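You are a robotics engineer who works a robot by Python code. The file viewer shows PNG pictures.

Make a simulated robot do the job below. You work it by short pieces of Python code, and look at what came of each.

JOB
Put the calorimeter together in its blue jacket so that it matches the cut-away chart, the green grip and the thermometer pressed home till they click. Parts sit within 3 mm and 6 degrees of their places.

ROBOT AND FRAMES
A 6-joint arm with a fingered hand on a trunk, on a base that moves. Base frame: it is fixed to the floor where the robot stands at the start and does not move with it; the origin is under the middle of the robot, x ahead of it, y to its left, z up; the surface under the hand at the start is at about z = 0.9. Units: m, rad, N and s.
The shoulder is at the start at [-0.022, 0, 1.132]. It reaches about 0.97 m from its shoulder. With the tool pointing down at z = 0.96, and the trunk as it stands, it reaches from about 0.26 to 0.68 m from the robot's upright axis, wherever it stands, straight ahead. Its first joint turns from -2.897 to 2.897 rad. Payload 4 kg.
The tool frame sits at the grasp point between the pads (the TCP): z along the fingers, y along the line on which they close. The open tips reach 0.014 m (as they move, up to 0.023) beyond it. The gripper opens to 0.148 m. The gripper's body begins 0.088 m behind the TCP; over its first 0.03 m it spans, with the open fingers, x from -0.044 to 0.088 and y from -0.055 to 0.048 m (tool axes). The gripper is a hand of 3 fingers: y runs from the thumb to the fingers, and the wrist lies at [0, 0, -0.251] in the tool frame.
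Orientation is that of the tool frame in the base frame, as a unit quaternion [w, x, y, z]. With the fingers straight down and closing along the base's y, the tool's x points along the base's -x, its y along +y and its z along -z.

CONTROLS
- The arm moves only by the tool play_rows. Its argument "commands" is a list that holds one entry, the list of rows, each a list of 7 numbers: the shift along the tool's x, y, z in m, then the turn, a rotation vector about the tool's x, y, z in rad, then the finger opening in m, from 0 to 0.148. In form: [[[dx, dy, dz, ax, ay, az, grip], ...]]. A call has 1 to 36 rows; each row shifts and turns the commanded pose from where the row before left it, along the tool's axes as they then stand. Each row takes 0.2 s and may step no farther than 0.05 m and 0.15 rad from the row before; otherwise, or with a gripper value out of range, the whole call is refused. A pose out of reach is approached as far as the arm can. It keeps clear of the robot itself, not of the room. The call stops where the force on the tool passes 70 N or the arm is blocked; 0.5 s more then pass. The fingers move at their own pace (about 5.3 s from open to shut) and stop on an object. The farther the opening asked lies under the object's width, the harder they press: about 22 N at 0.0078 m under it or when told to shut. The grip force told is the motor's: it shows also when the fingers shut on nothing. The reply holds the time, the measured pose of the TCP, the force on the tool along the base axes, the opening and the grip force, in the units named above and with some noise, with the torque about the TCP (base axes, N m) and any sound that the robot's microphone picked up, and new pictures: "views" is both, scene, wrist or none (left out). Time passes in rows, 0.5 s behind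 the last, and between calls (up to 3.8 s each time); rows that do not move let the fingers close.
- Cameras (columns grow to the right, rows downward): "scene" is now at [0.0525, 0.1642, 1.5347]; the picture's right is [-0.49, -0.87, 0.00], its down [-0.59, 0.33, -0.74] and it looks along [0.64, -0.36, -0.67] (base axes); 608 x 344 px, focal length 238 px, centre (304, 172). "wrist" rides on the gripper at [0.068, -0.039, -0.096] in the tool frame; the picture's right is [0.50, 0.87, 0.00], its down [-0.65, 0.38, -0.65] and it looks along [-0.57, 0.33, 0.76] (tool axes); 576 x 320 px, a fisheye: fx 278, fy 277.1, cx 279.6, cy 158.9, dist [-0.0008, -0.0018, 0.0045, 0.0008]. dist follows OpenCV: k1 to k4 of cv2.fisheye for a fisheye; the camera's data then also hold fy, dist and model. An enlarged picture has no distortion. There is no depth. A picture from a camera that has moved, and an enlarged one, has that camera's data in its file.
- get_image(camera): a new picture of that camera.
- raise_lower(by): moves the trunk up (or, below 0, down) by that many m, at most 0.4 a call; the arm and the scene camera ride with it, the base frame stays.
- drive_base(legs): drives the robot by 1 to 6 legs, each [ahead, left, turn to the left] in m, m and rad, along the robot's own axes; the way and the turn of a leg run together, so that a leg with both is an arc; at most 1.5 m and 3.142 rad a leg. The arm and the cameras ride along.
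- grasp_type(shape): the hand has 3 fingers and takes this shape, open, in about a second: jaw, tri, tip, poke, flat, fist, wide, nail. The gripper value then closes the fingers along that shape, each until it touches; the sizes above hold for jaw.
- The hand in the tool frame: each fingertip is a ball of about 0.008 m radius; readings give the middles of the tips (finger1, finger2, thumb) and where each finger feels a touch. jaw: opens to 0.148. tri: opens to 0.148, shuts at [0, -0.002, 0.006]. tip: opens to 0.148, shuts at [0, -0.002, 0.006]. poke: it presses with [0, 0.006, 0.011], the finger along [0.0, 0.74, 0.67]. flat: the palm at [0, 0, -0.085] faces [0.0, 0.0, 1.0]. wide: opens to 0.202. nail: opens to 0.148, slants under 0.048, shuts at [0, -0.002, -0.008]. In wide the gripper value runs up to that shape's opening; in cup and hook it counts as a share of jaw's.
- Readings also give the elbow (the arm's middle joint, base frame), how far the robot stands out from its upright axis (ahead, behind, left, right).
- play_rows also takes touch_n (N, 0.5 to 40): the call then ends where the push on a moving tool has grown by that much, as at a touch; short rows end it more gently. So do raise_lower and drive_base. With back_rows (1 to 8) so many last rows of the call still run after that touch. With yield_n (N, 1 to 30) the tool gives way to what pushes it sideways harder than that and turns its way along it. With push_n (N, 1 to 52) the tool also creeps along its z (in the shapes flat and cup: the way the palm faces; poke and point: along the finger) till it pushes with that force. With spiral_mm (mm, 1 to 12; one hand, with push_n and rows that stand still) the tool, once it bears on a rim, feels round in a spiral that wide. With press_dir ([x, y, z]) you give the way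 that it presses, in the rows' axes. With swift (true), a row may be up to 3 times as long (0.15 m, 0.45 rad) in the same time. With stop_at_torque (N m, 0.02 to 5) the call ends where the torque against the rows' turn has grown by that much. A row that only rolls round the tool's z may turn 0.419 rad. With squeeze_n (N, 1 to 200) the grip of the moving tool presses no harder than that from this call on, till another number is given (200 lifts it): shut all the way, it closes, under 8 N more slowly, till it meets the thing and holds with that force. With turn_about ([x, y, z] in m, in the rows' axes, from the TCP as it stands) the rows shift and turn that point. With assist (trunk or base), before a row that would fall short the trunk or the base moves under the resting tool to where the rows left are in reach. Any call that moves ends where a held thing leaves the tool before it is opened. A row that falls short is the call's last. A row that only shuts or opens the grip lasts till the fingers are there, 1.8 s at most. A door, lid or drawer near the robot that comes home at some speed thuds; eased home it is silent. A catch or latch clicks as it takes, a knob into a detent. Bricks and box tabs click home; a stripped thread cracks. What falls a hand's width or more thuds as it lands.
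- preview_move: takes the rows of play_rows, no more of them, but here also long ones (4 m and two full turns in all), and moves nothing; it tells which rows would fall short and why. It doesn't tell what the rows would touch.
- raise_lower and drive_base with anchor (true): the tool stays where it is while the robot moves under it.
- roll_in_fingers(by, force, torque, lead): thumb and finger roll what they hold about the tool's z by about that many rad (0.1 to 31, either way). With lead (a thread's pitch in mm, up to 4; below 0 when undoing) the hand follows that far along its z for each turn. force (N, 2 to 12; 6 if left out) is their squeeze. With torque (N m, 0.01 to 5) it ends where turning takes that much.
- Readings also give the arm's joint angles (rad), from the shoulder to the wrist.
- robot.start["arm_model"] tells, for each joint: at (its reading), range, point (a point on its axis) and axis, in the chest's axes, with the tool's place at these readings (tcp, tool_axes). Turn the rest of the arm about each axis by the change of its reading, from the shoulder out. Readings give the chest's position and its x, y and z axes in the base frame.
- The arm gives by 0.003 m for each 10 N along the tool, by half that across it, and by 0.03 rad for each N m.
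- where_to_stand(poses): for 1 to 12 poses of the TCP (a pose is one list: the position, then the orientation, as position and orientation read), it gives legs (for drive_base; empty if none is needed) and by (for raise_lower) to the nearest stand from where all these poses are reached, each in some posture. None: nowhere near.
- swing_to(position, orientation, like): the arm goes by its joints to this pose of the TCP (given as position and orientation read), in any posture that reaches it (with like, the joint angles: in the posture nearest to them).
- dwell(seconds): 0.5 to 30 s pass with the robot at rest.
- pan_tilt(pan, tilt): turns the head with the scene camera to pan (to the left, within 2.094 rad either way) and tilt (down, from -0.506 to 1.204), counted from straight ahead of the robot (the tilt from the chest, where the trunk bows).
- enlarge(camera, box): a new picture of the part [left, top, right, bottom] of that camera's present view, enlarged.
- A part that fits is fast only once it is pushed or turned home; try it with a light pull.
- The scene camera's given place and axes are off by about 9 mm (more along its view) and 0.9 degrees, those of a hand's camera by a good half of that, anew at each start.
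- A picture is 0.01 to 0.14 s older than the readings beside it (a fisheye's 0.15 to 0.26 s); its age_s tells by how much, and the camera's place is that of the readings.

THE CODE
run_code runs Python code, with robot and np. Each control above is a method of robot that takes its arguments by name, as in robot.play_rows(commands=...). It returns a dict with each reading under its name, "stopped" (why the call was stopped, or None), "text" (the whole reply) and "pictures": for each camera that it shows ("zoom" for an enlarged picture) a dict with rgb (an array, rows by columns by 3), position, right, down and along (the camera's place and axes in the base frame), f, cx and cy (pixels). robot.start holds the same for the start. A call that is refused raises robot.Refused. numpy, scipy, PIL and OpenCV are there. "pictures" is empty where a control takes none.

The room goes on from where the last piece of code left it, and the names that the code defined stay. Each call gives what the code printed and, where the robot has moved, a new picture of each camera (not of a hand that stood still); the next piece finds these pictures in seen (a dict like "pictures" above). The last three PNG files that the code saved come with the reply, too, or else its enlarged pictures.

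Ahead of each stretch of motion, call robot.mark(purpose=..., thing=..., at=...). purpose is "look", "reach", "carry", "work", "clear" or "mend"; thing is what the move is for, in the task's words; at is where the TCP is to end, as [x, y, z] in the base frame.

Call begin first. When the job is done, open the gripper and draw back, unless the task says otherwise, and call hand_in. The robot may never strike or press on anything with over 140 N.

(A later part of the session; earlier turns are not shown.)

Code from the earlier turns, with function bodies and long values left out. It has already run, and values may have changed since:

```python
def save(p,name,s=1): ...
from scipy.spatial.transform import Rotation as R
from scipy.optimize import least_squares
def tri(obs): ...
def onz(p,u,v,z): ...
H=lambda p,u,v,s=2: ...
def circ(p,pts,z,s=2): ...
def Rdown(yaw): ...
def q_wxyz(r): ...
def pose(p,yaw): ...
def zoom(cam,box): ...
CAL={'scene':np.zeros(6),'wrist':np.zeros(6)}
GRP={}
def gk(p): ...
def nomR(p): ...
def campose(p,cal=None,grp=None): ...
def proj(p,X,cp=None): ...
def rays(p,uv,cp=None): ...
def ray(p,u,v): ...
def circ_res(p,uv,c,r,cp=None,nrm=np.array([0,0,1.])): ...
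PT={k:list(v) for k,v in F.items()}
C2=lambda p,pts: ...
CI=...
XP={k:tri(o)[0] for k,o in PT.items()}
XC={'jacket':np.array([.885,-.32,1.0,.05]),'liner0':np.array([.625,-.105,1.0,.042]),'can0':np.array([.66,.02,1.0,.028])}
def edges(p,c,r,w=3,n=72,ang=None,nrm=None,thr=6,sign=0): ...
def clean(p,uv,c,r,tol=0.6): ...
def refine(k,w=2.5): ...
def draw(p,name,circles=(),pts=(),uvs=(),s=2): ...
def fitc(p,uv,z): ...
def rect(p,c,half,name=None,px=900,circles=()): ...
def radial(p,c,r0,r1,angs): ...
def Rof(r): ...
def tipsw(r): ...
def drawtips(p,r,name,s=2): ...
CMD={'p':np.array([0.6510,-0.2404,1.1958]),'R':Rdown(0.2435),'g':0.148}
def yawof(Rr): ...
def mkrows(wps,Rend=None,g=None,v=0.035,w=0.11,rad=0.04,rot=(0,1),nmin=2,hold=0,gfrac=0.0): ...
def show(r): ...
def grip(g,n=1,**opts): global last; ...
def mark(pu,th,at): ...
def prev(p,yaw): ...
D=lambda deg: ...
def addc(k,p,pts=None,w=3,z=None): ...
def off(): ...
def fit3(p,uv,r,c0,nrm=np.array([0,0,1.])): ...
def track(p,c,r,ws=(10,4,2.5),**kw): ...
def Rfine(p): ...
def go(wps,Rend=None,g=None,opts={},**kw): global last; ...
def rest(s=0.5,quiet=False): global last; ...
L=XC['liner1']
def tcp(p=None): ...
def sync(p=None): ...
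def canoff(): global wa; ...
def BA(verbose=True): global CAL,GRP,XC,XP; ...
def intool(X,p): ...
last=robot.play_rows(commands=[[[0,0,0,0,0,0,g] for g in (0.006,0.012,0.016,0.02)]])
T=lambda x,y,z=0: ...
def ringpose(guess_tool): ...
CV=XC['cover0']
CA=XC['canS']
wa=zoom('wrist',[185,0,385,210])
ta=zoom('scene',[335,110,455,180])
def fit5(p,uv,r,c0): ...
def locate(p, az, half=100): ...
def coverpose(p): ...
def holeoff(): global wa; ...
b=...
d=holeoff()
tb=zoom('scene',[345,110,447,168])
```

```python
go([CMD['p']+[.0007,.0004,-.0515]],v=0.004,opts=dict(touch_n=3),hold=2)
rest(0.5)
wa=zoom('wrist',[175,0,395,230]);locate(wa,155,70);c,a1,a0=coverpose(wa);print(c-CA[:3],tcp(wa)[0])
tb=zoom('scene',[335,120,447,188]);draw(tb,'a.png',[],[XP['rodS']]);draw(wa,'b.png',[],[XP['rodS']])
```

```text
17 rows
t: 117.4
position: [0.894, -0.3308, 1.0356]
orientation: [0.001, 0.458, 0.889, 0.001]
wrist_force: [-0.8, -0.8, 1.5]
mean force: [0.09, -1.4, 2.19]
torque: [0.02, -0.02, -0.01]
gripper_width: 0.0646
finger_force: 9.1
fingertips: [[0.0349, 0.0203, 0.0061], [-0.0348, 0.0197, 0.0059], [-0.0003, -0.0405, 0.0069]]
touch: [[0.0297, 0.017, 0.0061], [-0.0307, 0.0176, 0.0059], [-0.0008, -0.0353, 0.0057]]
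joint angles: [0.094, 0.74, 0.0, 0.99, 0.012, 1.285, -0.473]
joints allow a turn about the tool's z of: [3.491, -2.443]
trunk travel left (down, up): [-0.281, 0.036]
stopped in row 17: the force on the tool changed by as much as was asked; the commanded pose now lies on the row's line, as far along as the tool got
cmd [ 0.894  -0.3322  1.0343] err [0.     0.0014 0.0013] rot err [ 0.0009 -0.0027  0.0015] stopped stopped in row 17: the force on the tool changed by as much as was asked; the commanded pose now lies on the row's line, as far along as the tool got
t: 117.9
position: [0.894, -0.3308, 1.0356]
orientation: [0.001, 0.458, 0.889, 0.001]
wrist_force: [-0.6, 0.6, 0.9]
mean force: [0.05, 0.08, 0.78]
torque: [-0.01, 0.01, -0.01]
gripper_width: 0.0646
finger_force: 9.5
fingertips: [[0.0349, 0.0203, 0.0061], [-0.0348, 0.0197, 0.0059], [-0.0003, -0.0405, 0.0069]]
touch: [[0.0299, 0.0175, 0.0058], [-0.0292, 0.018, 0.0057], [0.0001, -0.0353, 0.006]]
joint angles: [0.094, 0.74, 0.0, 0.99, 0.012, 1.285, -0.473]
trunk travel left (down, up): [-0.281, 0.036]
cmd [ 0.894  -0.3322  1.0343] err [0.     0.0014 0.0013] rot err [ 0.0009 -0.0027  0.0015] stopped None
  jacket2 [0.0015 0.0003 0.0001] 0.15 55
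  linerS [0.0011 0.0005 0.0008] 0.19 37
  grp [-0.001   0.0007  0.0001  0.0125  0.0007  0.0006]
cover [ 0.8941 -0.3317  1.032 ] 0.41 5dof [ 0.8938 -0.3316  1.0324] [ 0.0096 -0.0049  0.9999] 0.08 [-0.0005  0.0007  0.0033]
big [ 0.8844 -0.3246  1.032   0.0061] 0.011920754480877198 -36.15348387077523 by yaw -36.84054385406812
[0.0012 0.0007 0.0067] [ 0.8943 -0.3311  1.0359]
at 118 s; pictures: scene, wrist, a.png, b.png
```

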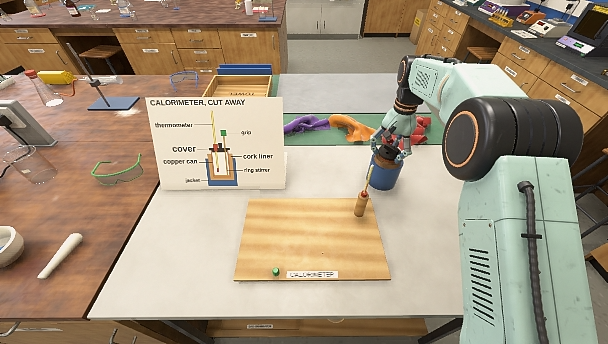

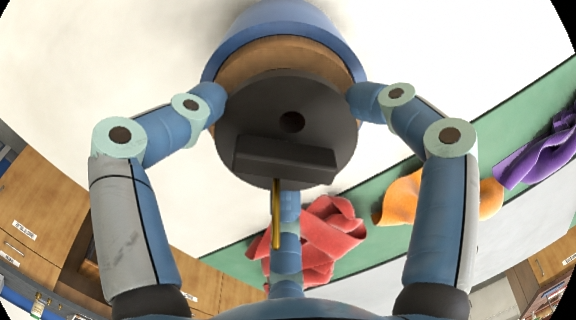

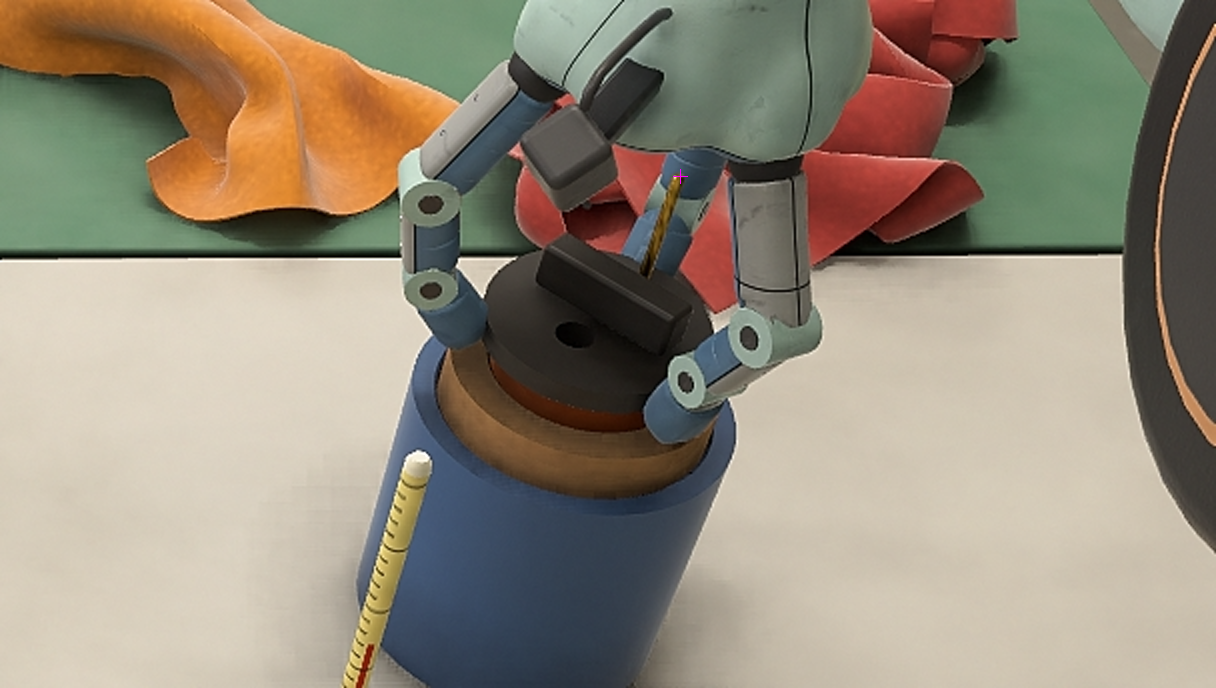

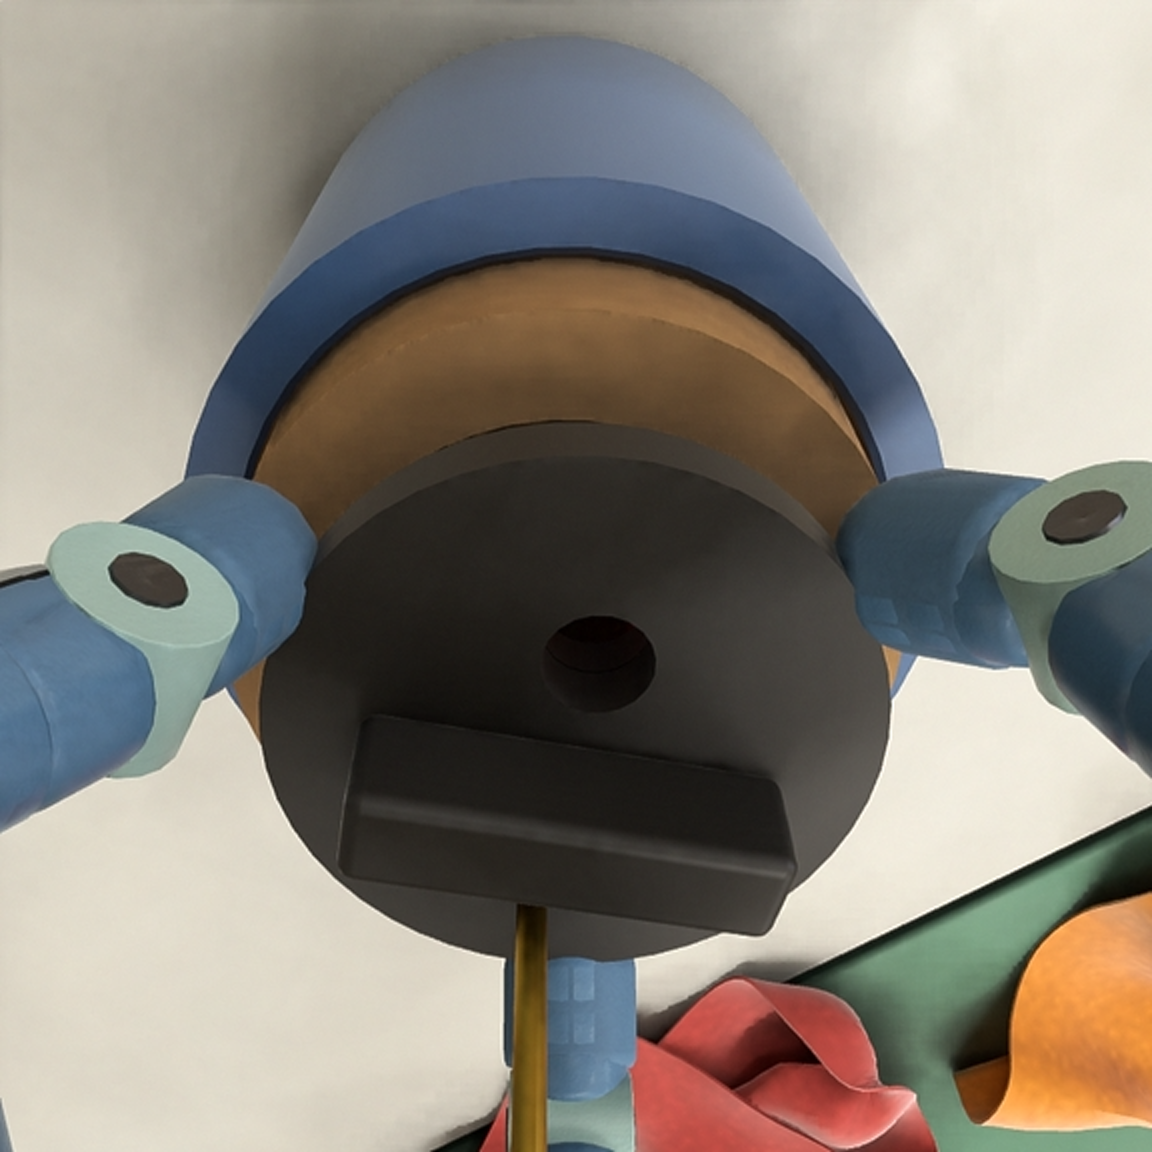

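```python
CMD['p']=np.array([0.894,-0.3320,1.0357]);CMD['R']=R.from_rotvec([0.0005,-.002,.001])*CMD['R']
mark('clear','cover',CMD['p']+[0,0,.08])
grip(0.086)
assert last['gripper_width']>0.08
G=XP['griptop'];print(G)
mark('reach','green grip',[G[0],G[1],0.924])
go([CMD['p']+[0,0,.115],[0.70,-0.205,1.155],[G[0],G[1],1.05],[G[0],G[1],0.952]],D(70),0.036,v=0.028,rad=[.03,.09,.06],gfrac=.3,rot=(.2,.9),hold=2)
wa=zoom('wrist',[235,55,335,175]);t_,R_=tcp(wa);print(t_,t_-CMD['p'],(R_*CMD['R'].inv()).as_rotvec())
draw(wa,'a.png',[np.r_[G,.0061],np.r_[G-[0,0,.018],.009]],[G])
```

```text
t: 119.1
position: [0.8941, -0.3307, 1.0353]
orientation: [0.001, 0.458, 0.889, 0.001]
wrist_force: [0.0, -1.1, -0.4]
mean force: [-0.06, -0.09, 0.54]
torque: [0.01, 0.0, -0.03]
gripper_width: 0.0858
finger_force: 0.0
fingertips: [[0.0442, 0.0261, 0.0065], [-0.044, 0.0262, 0.006], [-0.0002, -0.051, 0.0054]]
joint angles: [0.094, 0.74, 0.0, 0.991, 0.012, 1.283, -0.473]
joints allow a turn about the tool's z of: [3.491, -2.443]
trunk travel left (down, up): [-0.281, 0.036]
cmd [ 0.894  -0.332   1.0357] err [ 0.0001  0.0013 -0.0004] rot err [ 0.0004 -0.0007  0.0005] stopped None
[ 0.4904 -0.0759  0.9258]
33 rows
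t: 125.8
position: [0.4901, -0.0742, 0.9509]
orientation: [0.0, -0.576, 0.818, -0.002]
wrist_force: [0.6, -0.5, 0.9]
mean force: [0.36, 0.14, -0.06]
torque: [0.01, -0.02, 0.02]
gripper_width: 0.0361
finger_force: 0.0
fingertips: [[0.0228, 0.0132, 0.0068], [-0.0234, 0.0123, 0.0061], [0.0005, -0.0265, 0.0058]]
joint angles: [-0.752, 0.342, 0.0, 2.065, -0.148, 0.648, -1.686]
joints allow a turn about the tool's z of: [4.712, -1.222]
trunk travel left (down, up): [-0.281, 0.036]
cmd [ 0.4904 -0.0759  0.952 ] err [-0.0003  0.0017 -0.0011] rot err [-0.0033 -0.0023  0.0053] stopped None
[ 0.4901 -0.0756  0.9507] [-0.0002  0.0003 -0.0013] [-0.0013 -0.0033  0.0053]
at 126 s; pictures: scene, wrist, a.png
```

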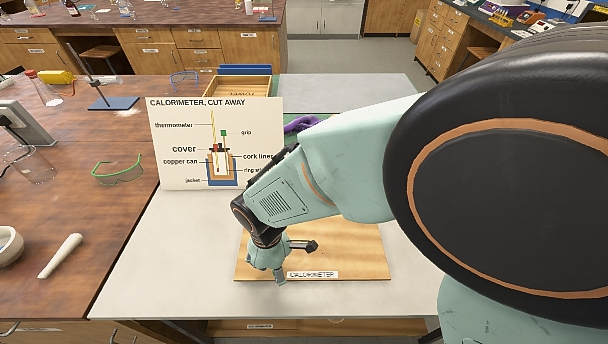

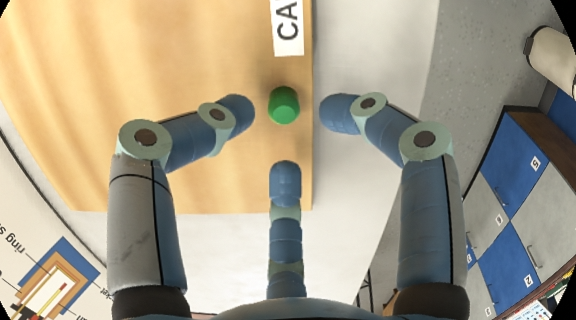

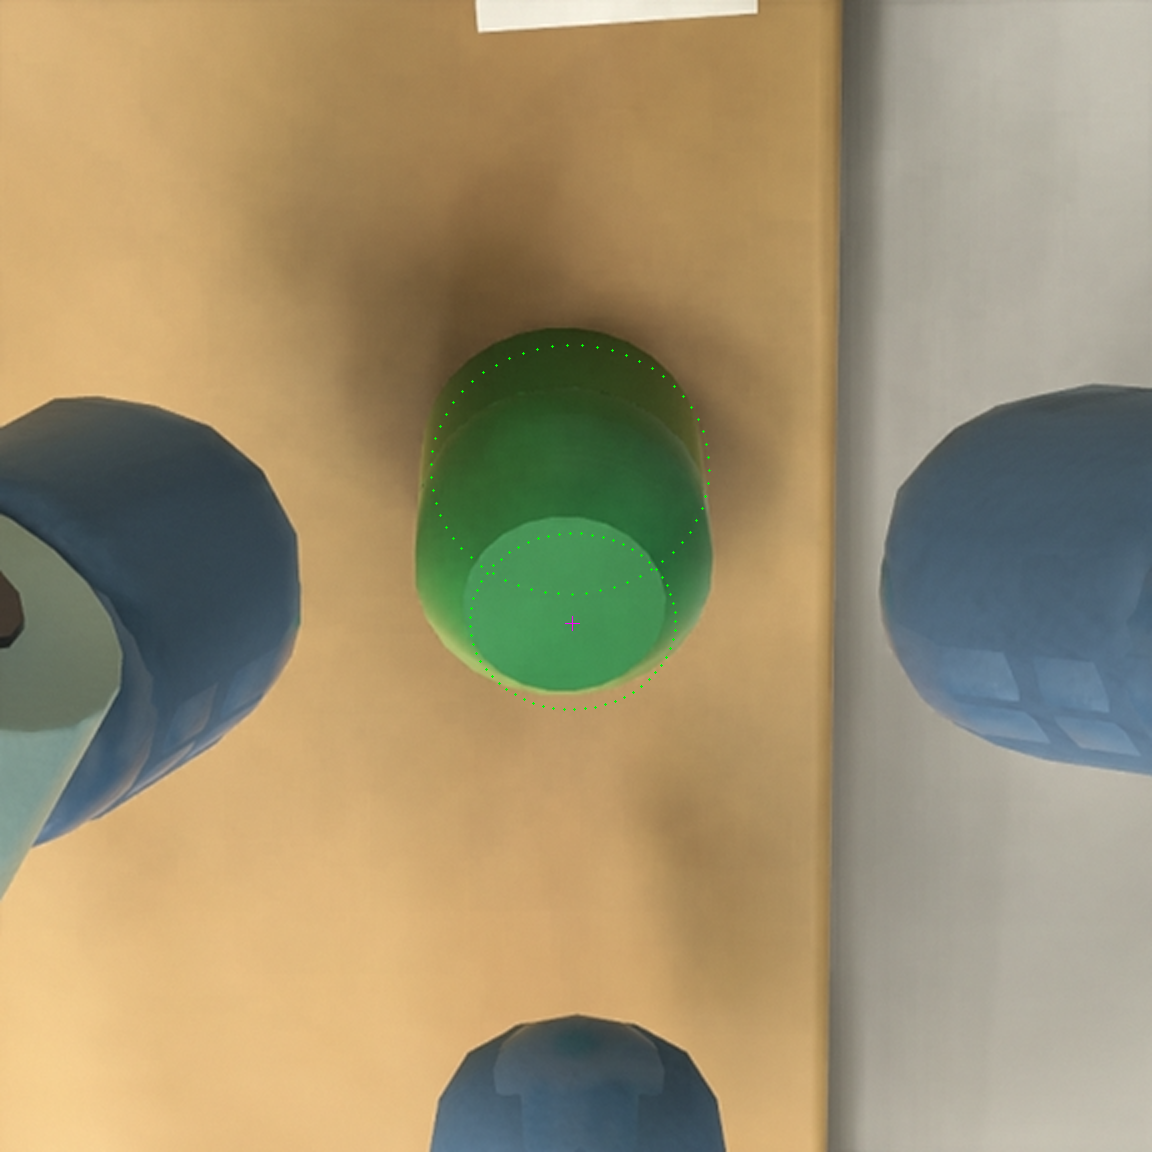

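```python
wG=wa
g0=fitc(*C2(wG,[(464,605),(565,516),(667,603),(565,691)]),G[2]);uv=edges(wG,g0[:3],g0[3],2,48,thr=2);g0=fitc(wG,uv,G[2]);print(g0)
print(fitc(*C2(wG,[(432,415),(480,355),(560,328),(640,352),(690,410)]),G[2]-.018))
PT['griptop'].append((wG,*proj(wG,g0[:3])[0]));PT['l1'].append(H(wG,478.5,32));PT['l2'].append(H(wG,758,13))
keep={k:v for k,v in GRP.items()};BA(['griptop','rodS','canS','thtip','collar0']);G=XP['griptop'];CA=XC['canS']
g0=fitc(wG,uv,G[2]);RG=g0[3];h=intool(g0[:3],wG);print(g0,h)
go([CMD['p']+CMD['R'].apply([h[0]-.0001,h[1]-.0005,0])+[0,0,-(h[2]+.0018)]],v=0.005,g=0.03,opts=dict(touch_n=2),hold=1)
wa=zoom('wrist',[235,75,335,195]);t_,R_=tcp(wa)
c,e,uv=track(wa,g0,RG,ws=(12,4,2),thr=2,n=48);print(t_,c,e,intool(c,wa),intool(fitc(wa,uv,G[2])[:3],wa))
draw(wa,'a.png',[np.r_[c,RG]],uvs=uv)
```

```text
[ 0.4911 -0.077   0.9258  0.006 ]
[ 0.4911 -0.077   0.9078  0.0088]
scene [-0.0049  0.0048 -0.0028  0.0011  0.0003  0.0009] +- [0.0009 0.001  0.0013 0.001  0.0013 0.0013]
wrist [-0.0027  0.0026 -0.0066 -0.0025 -0.0029 -0.0016] +- [0.0005 0.0008 0.001  0.0009 0.0012 0.0012]
grp rms 0.41
griptop [ 0.4905 -0.0759  0.9259] +- [0.0005 0.0005 0.001 ] 0.46
thtip [ 0.7263 -0.2667  1.1158] +- [0.0006 0.0006 0.0011] 0.84
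rodS [ 0.9083 -0.3437  1.0799] +- [0.0009 0.0006 0.0014] 0.42
collar0 [ 0.7258 -0.2667  1.0096  0.0086] +- [0.0006 0.0006 0.0011 0.0001] 1.45
canS [ 0.893  -0.3322  1.0253  0.029 ] +- [0.0008 0.0006 0.0014 0.0001] 0.18
[ 0.4905 -0.0759  0.9259  0.006 ] [ 0.0007 -0.0011  0.025 ]
9 rows
t: 128.3
position: [0.492, -0.0767, 0.9244]
orientation: [0.0, -0.576, 0.818, -0.002]
wrist_force: [0.0, 1.3, -0.5]
torque: [0.01, 0.01, -0.01]
gripper_width: 0.0296
finger_force: 0.1
fingertips: [[0.02, 0.0121, 0.0062], [-0.0198, 0.012, 0.0064], [0.0003, -0.0234, 0.0061]]
joint angles: [-0.742, 0.396, 0.0, 2.08, -0.161, 0.579, -1.681]
joints allow a turn about the tool's z of: [4.712, -1.222]
trunk travel left (down, up): [-0.281, 0.036]
stopped in row 9: the force on the tool changed by as much as was asked; the commanded pose now lies on the row's line, as far along as the tool got
cmd [ 0.4917 -0.077   0.9252] err [ 0.0003  0.0003 -0.0008] rot err [-0.0033 -0.0023  0.0053] stopped stopped in row 9: the force on the tool changed by as much as was asked; the commanded pose now lies on the row's line, as far along as the tool got
[ 0.4901 -0.0775  0.925 ] [ 0.4893 -0.0767  0.9263] 0.1346623055745741 [-0.0004  0.0011 -0.0013] [-0.0007  0.0012 -0.0009]
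at 128 s; pictures: scene, wrist, a.png
```

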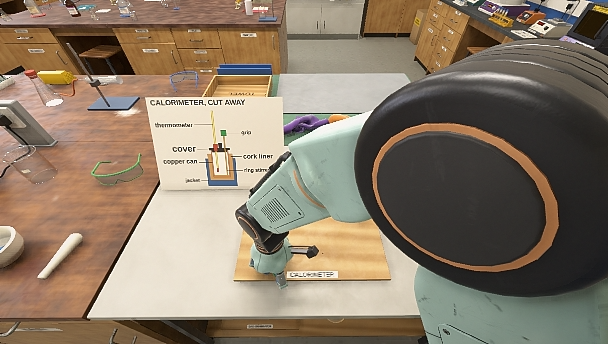

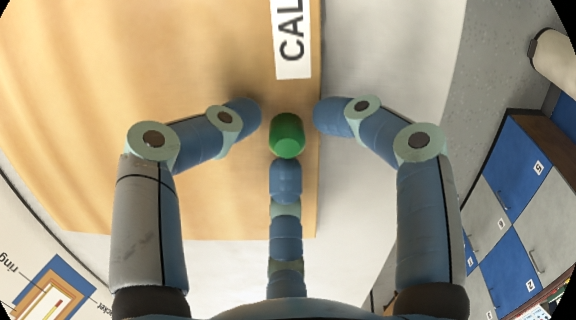

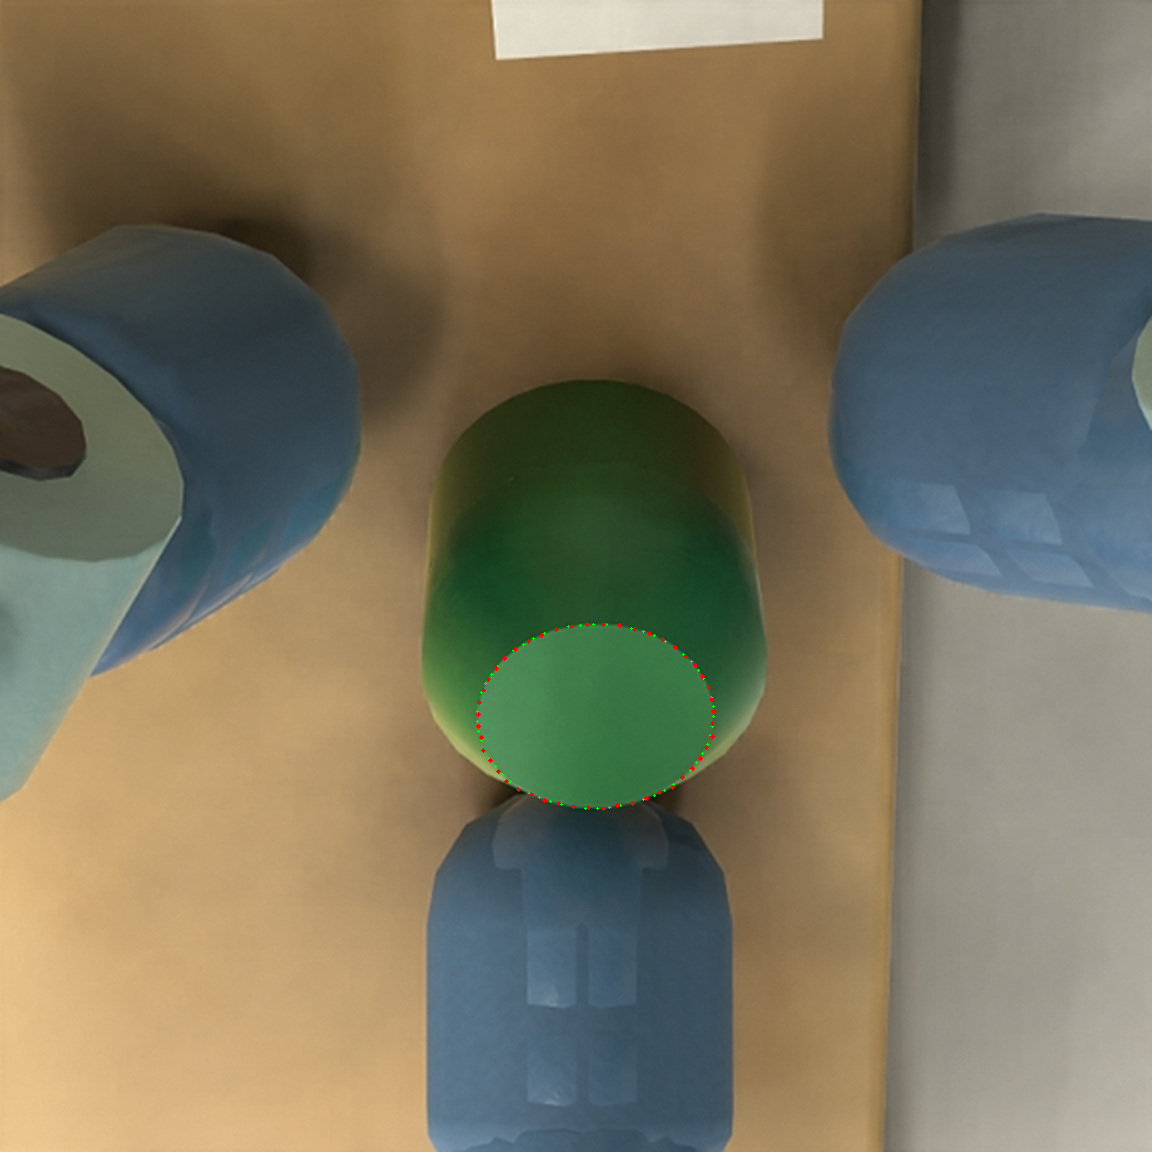

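```python
CMD['p']=np.array([0.4915,-0.0768,0.9252]);CMD['R']=R.from_rotvec([-.0015,-.0025,.004])*CMD['R']
def knob(guess):
    p=zoom('wrist',[235,75,335,195]);t_,R_=tcp(p)
    c,e,uv=track(p,t_+R_.apply(guess),RG,ws=(12,4,2),thr=2,n=48);h=intool(c,p);print('knob',c,round(e,2),h)
    return p,c,h
hK=intool(c,wa)
grip(0.0,squeeze_n=7.5)
wa,c,hK=knob(hK)
RS=XP['rodS']
mark('carry','green grip',[RS[0],RS[1],RS[2]+.016])
if 'touch' in last and last['gripper_width']>0.012:
    go([CMD['p']+[0,0,.018]],v=0.006,hold=2)
    wb,c2,hK=knob(hK)
    draw(wb,'b.png',[np.r_[c2,RG],np.r_[c2-[0,0,.018],.009]])
draw(wa,'a.png',[np.r_[c,RG],np.r_[c-[0,0,.018],.009]])
```

```text
t: 129.8
position: [0.492, -0.0767, 0.9242]
orientation: [0.0, -0.576, 0.818, -0.002]
wrist_force: [-0.3, 0.0, -0.7]
mean force: [-0.21, -0.25, 0.9]
torque: [-0.01, 0.0, 0.0]
gripper_width: 0.0138
finger_force: 7.6
fingertips: [[0.0135, 0.0068, 0.0064], [-0.0124, 0.0076, 0.0061], [0.0002, -0.0125, 0.0043]]
touch: [[0.0087, 0.0045, 0.0058], [-0.0079, 0.0056, 0.0055], [0.0008, -0.0077, 0.0044]]
joint angles: [-0.742, 0.396, 0.0, 2.08, -0.161, 0.579, -1.681]
joints allow a turn about the tool's z of: [4.712, -1.222]
trunk travel left (down, up): [-0.281, 0.036]
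cmd [ 0.4915 -0.0768  0.9252] err [ 0.0005  0.0001 -0.001 ] rot err [-0.0018  0.0002  0.0013] stopped None
knob [ 0.4887 -0.0762  0.9264] 0.25 [-0.0007  0.0018 -0.0015]
8 rows
t: 131.6
position: [0.4926, -0.077, 0.943]
orientation: [0.001, -0.576, 0.818, -0.002]
wrist_force: [0.6, -0.2, 0.5]
mean force: [-0.27, -0.02, -0.02]
torque: [0.0, -0.01, -0.01]
gripper_width: 0.0138
finger_force: 7.3
fingertips: [[0.0135, 0.0068, 0.0064], [-0.0124, 0.0076, 0.0061], [0.0002, -0.0125, 0.0043]]
touch: [[0.0092, 0.0052, 0.0057], [-0.0085, 0.005, 0.0061], [0.0001, -0.0079, 0.0052]]
joint angles: [-0.745, 0.358, 0.0, 2.072, -0.152, 0.627, -1.688]
joints allow a turn about the tool's z of: [4.712, -1.222]
trunk travel left (down, up): [-0.281, 0.036]
cmd [ 0.4915 -0.0768  0.9432] err [ 0.0011 -0.0002 -0.0002] rot err [-0.0006 -0.0014  0.0013] stopped None
knob [ 0.4886 -0.0757  0.9443] 0.22 [-0.0007  0.0017 -0.0014]
at 132 s; pictures: scene, wrist, b.png, a.png
```

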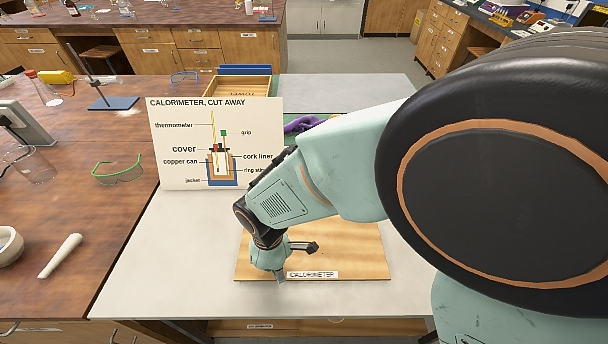

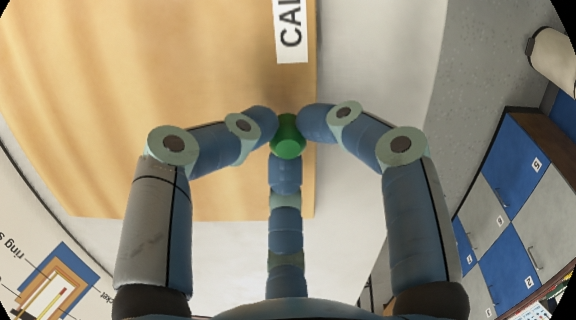

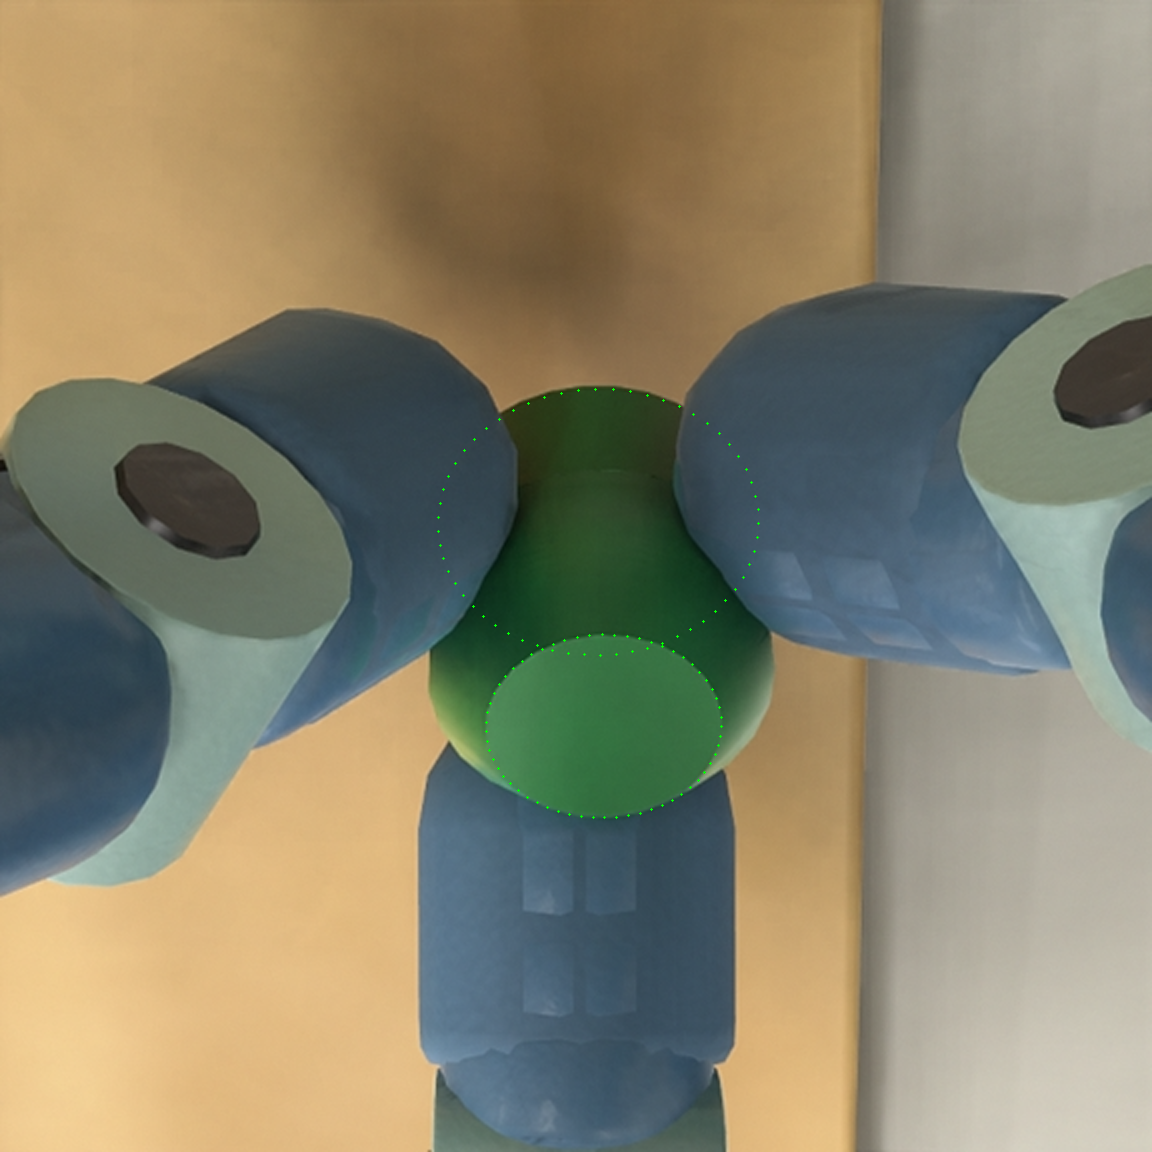

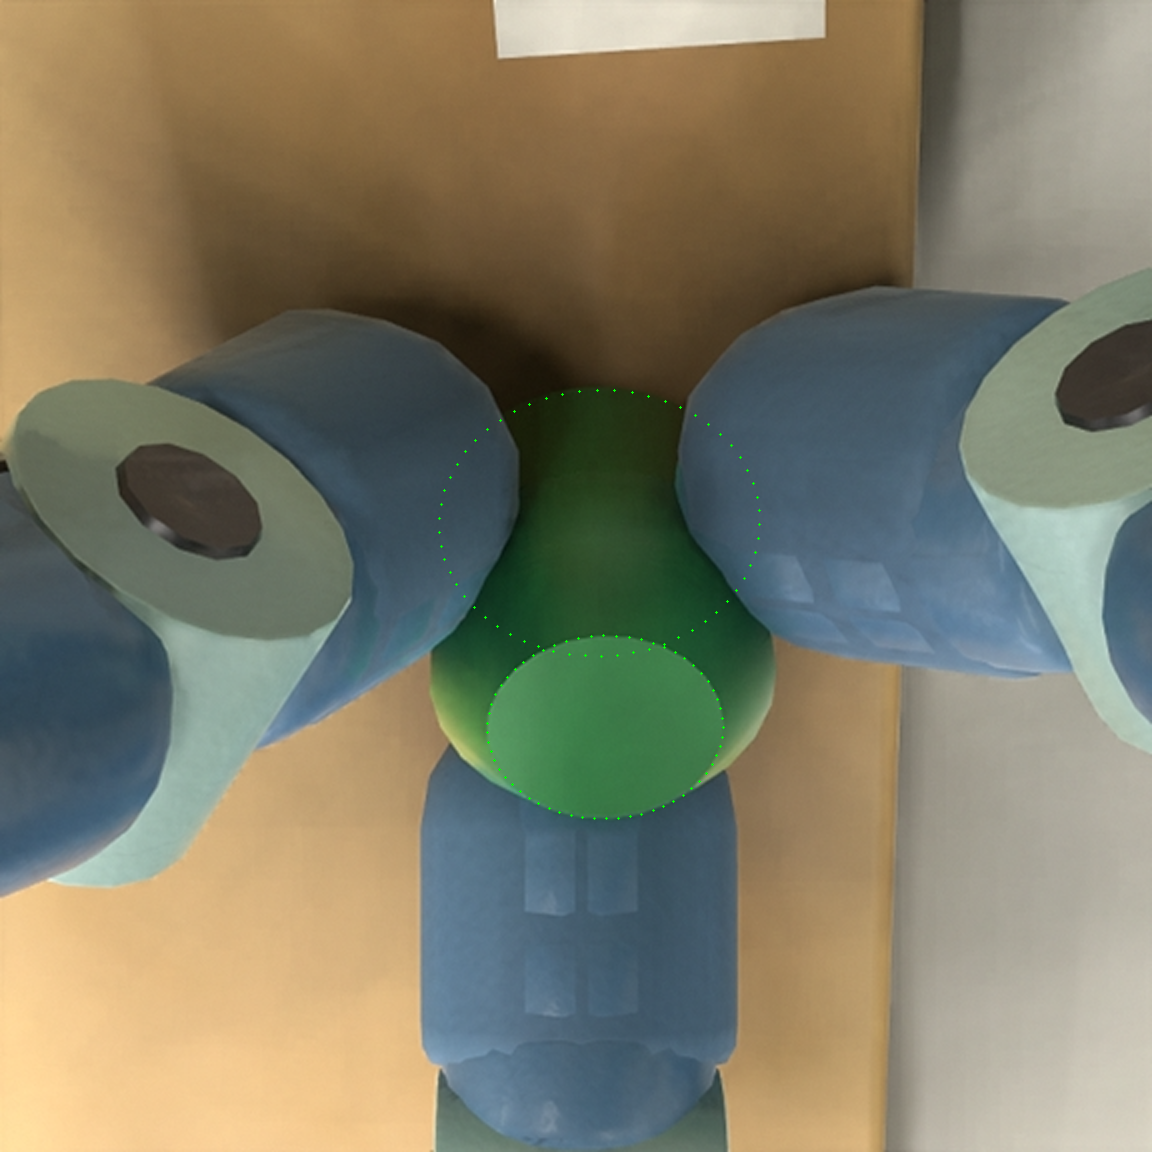

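```python
Rt=D(70);tg=RS+[0,0,.018+.019]-Rt.apply(hK)
go([CMD['p']+[0.02,0,0.06],[0.78,-0.165,1.128],tg+[0,0,.008],tg],Rt,v=0.022,rad=[.05,.09,.008],hold=3)
wK=zoom('wrist',[195,0,405,200]);wK2=zoom('wrist',[240,70,336,166]);tK=zoom('scene',[345,118,447,176]);print(tcp(wK)[0])
draw(wK,'a.png',[XC['jacket2'],XC['linerS']],[RS]);draw(wK2,'b.png',[],[RS]);draw(tK,'c.png',[XC['linerS']],[RS])
```

```text
32 rows
t: 138.1
position: [0.9098, -0.3447, 1.114]
orientation: [0.001, -0.576, 0.818, -0.002]
wrist_force: [0.8, -0.9, 0.2]
mean force: [0.13, -0.13, 0.0]
torque: [0.02, -0.01, 0.01]
gripper_width: 0.0138
finger_force: 7.7
fingertips: [[0.0135, 0.0068, 0.0064], [-0.0135, 0.0077, 0.0056], [0.0002, -0.0125, 0.0043]]
touch: [[0.0071, 0.0045, 0.0058], [-0.0078, 0.0058, 0.0066], [0.0001, -0.0077, 0.0053]]
joint angles: [0.12, 0.791, 0.0, 0.663, 0.012, 1.56, -2.672]
joints allow a turn about the tool's z of: [5.585, -0.349]
trunk travel left (down, up): [-0.281, 0.036]
cmd [ 0.9096 -0.3449  1.1155] err [ 0.0002  0.0002 -0.0015] rot err [-0.0021 -0.0039  0.0053] stopped None
[ 0.9092 -0.3457  1.1145]
at 138 s; pictures: scene, wrist, a.png, b.png, c.png
```

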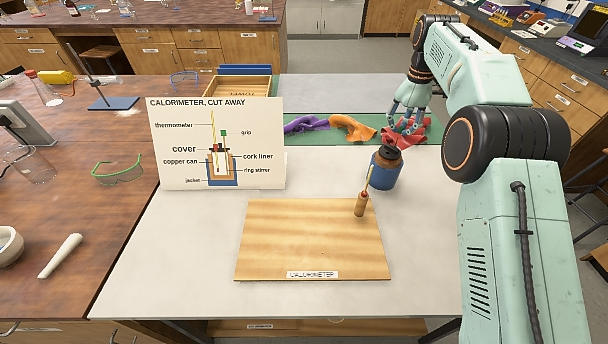

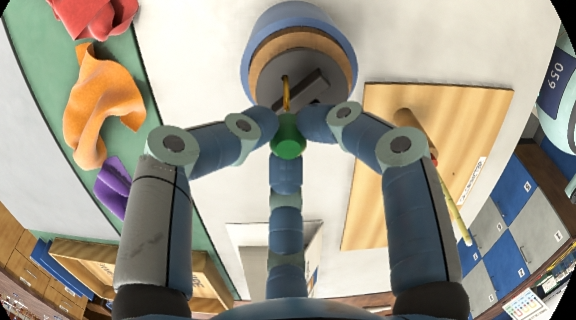

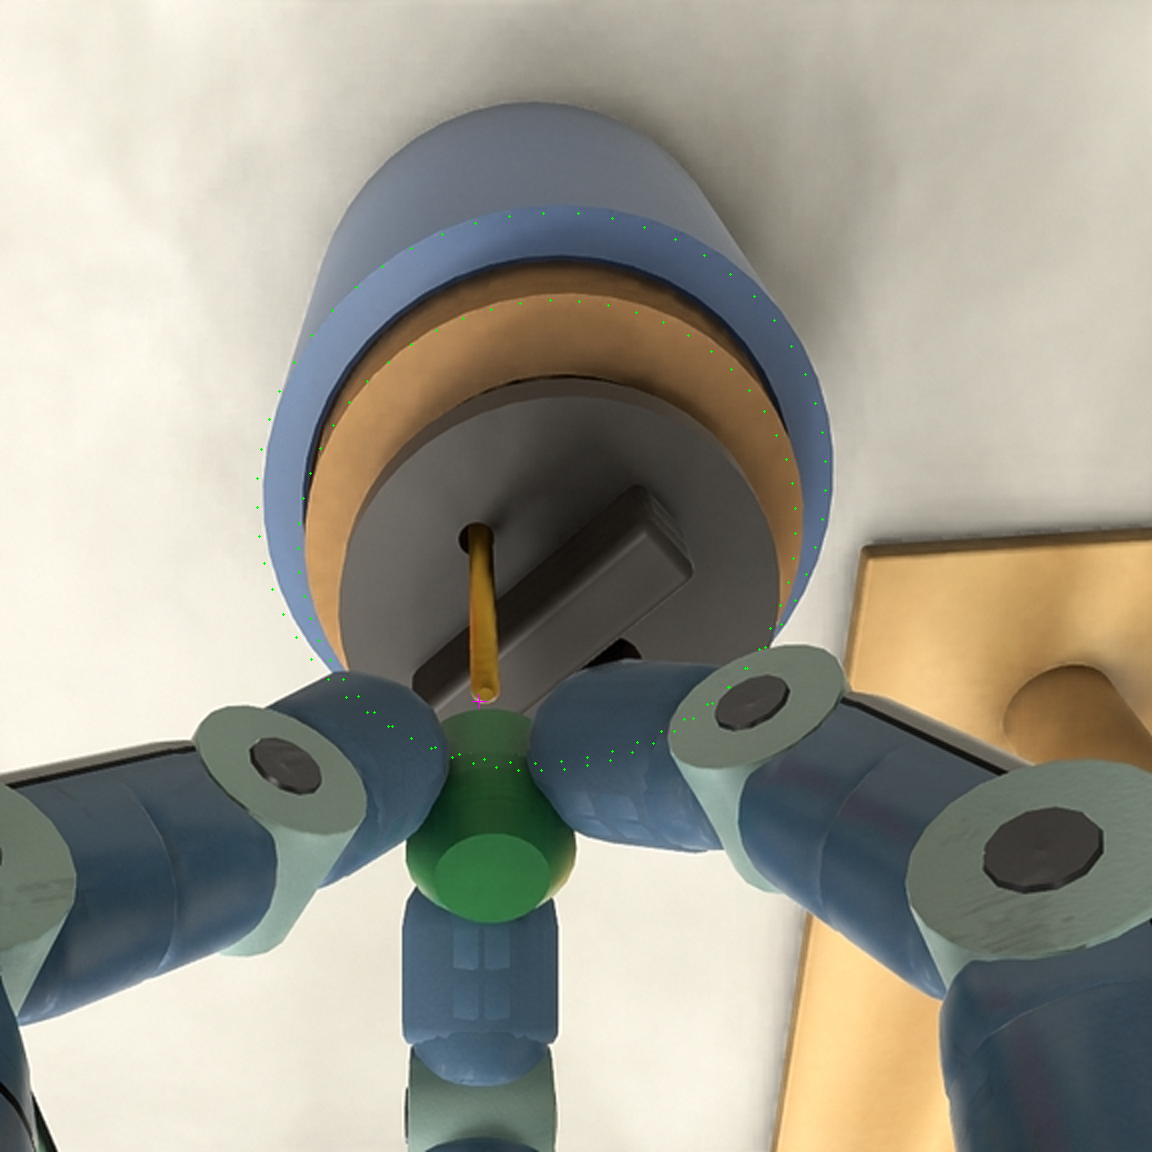

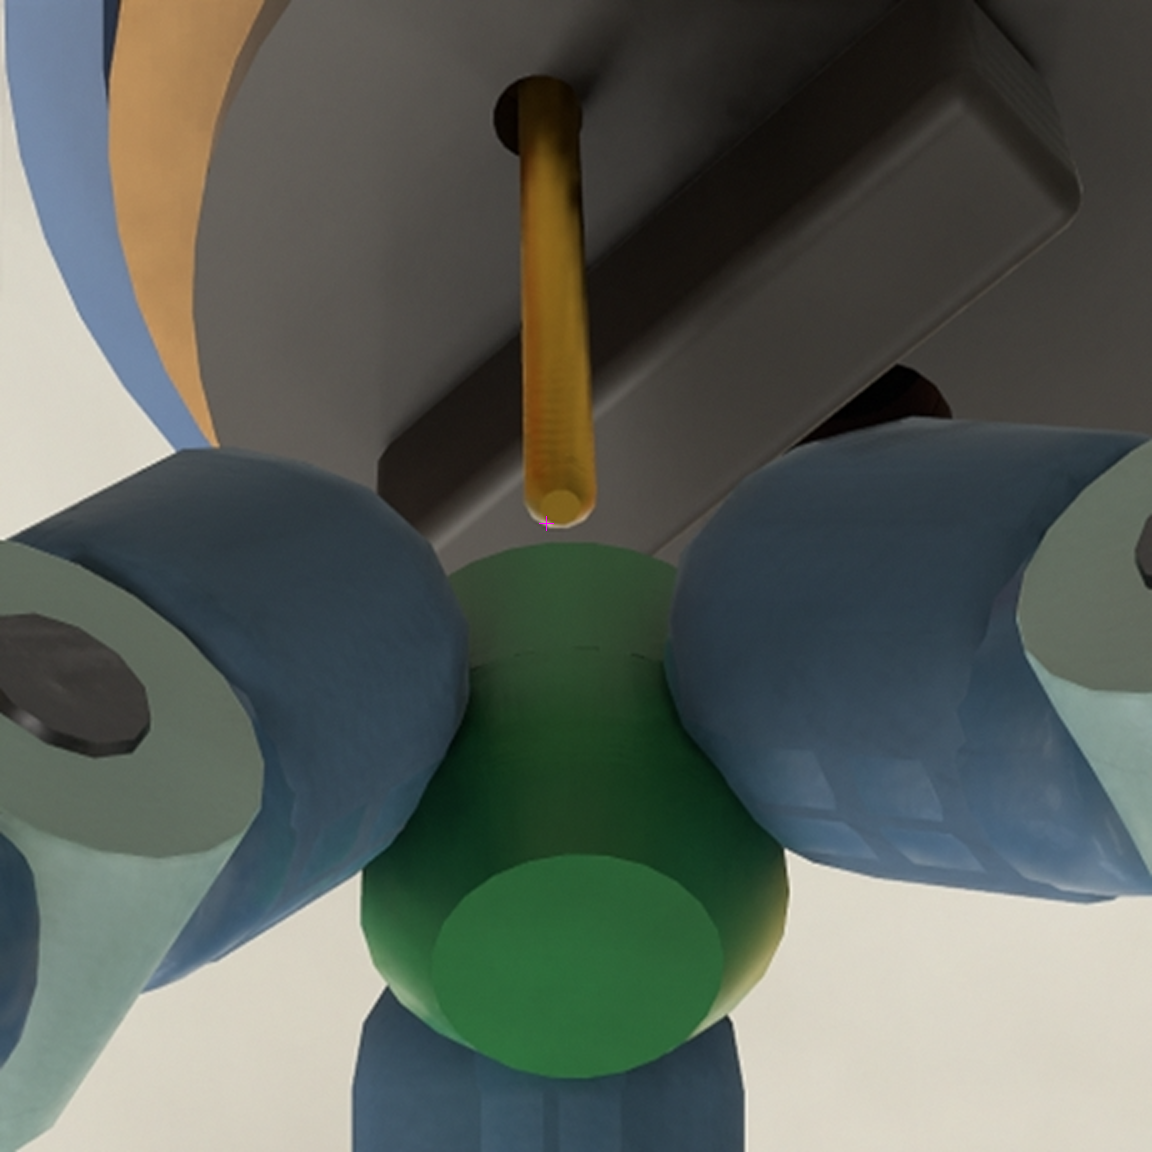

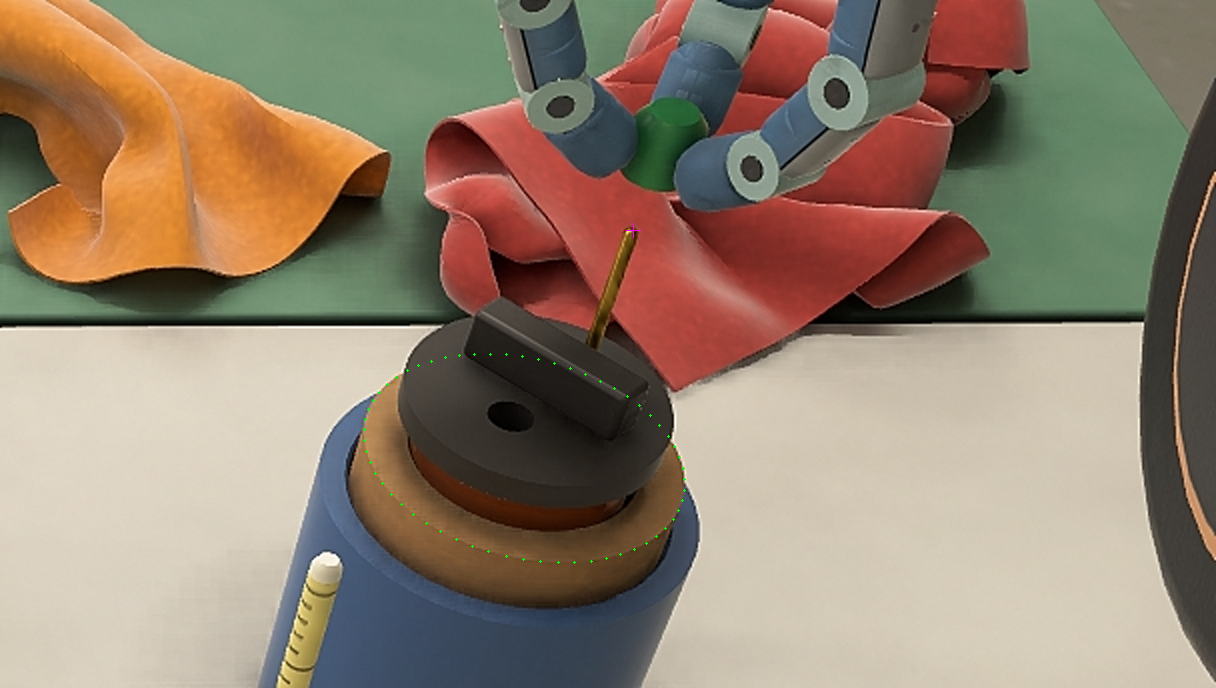

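```python
def locate(p,az,half=100):
    GRP.pop(gk(p),None);ang=np.arange(az-half,az+half,2.5);obs=[];sh=0
    for k in ('jacket2','linerS'):
        c,e,uv=track(p,XC[k][:3]+sh,XC[k][3],ws=(6,3,2) if k=='jacket2' else (3,2),ang=ang,thr=3);sh=c-XC[k][:3];obs.append((k,uv));print(' ',k,sh,round(e,2),len(uv))
    def f(x):
        cp=campose(p,CAL,{gk(p):np.r_[x,0,0,0]})
        return np.concatenate([circ_res(p,uv,XC[k][:3],XC[k][3],cp)/.6 for k,uv in obs])
    GRP[gk(p)]=np.r_[least_squares(f,np.zeros(3),loss='cauchy',x_scale=.001).x,0,0,0]
    return obs
for k,uv in locate(wK,280,95): CI[k].append((wK,uv))
for k,ang in (('jacket2',np.arange(80,260,3)),('linerS',np.arange(70,270,3))): CI[k].append((tK,track(tK,XC[k],XC[k][3],ws=(3,2),ang=ang)[2]))
PT['rodS2']=[H(wK2,560,507),H(tK,631,230)]
t_,R_=tcp(wK);c,e,uv=track(wK2,t_+R_.apply(hK)+[.001,.001,0],RG,ws=(14,4,2),thr=2,n=48);print(c,e,intool(c,wK2))
XC['knobH']=np.r_[c,RG];CI['knobH']=[(wK2,uv),C2(tK,[(651,108),(675,97),(704,115),(680,126)])]
c,e,uv=track(wK,np.r_[CA[:2],1.033],CV[3],ws=(5,3,2),ang=np.arange(185,385,3),thr=3);XC['coverS']=np.r_[c,CV[3]];CI['coverS']=[(wK,uv)]
c,e,uv=track(tK,c,CV[3],ws=(3,2),thr=2);CI['coverS'].append((tK,clean(tK,uv,c,CV[3])))
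BA(['rodS','rodS2','knobH','coverS','canS','linerS','jacket2'])
RS=XP['rodS2'];K=XC['knobH'];print('knob top - rod',K[:3]-RS,intool(K[:3],wK))
uv=edges(wK2,K[:3]-[0,0,.018],.009,4,ang=np.arange(250,312,3),thr=2)
s=least_squares(lambda x:circ_res(wK2,uv,np.r_[x,K[2]-.018],.009),K[:2],loss='cauchy',x_scale=.001);print('bottom - rod',s.x-RS[:2])
draw(tK,'c.png',[K,np.r_[s.x,K[2]-.018,.009]],[RS])
```

```text
jacket2 [-0.001  -0.0012 -0.0002] 0.12 76
  linerS [-0.001  -0.0011 -0.0003] 0.09 76
[ 0.9085 -0.3429  1.1156] 0.40237675012025526 [-0.0011  0.0021 -0.001 ]
scene [-0.0051  0.0048 -0.0028  0.0011  0.0007  0.0011] +- [0.0009 0.001  0.0013 0.001  0.0012 0.0012]
wrist [-0.0028  0.0025 -0.0068 -0.0029 -0.0034 -0.0014] +- [0.0004 0.0008 0.001  0.0009 0.0011 0.0012]
grp rms 0.42
rodS [ 0.9081 -0.344   1.0801] +- [0.0007 0.0005 0.0013] 0.44
rodS2 [ 0.9085 -0.3436  1.0795] +- [0.0006 0.0006 0.0013] 0.41
linerS [ 0.8935 -0.3329  1.0131  0.0423] +- [0.0006 0.0005 0.0012 0.0001] 0.2
jacket2 [ 0.8937 -0.3325  0.9971  0.051 ] +- [0.0006 0.0005 0.0013 0.0001] 0.31
canS [ 0.8928 -0.3325  1.0255  0.029 ] +- [0.0006 0.0005 0.0013 0.0001] 0.17
knobH [ 0.9085 -0.3442  1.1168  0.0059] +- [0.0006 0.0006 0.0012 0.    ] 0.66
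coverS [ 0.8935 -0.3318  1.0331  0.035 ] +- [0.0006 0.0005 0.0013 0.0001] 0.27
knob top - rod [ 0.     -0.0006  0.0373] [-0.0004  0.0015 -0.0021]
bottom - rod [ 0.0002 -0.0008]
at 138 s; pictures: c.png
```

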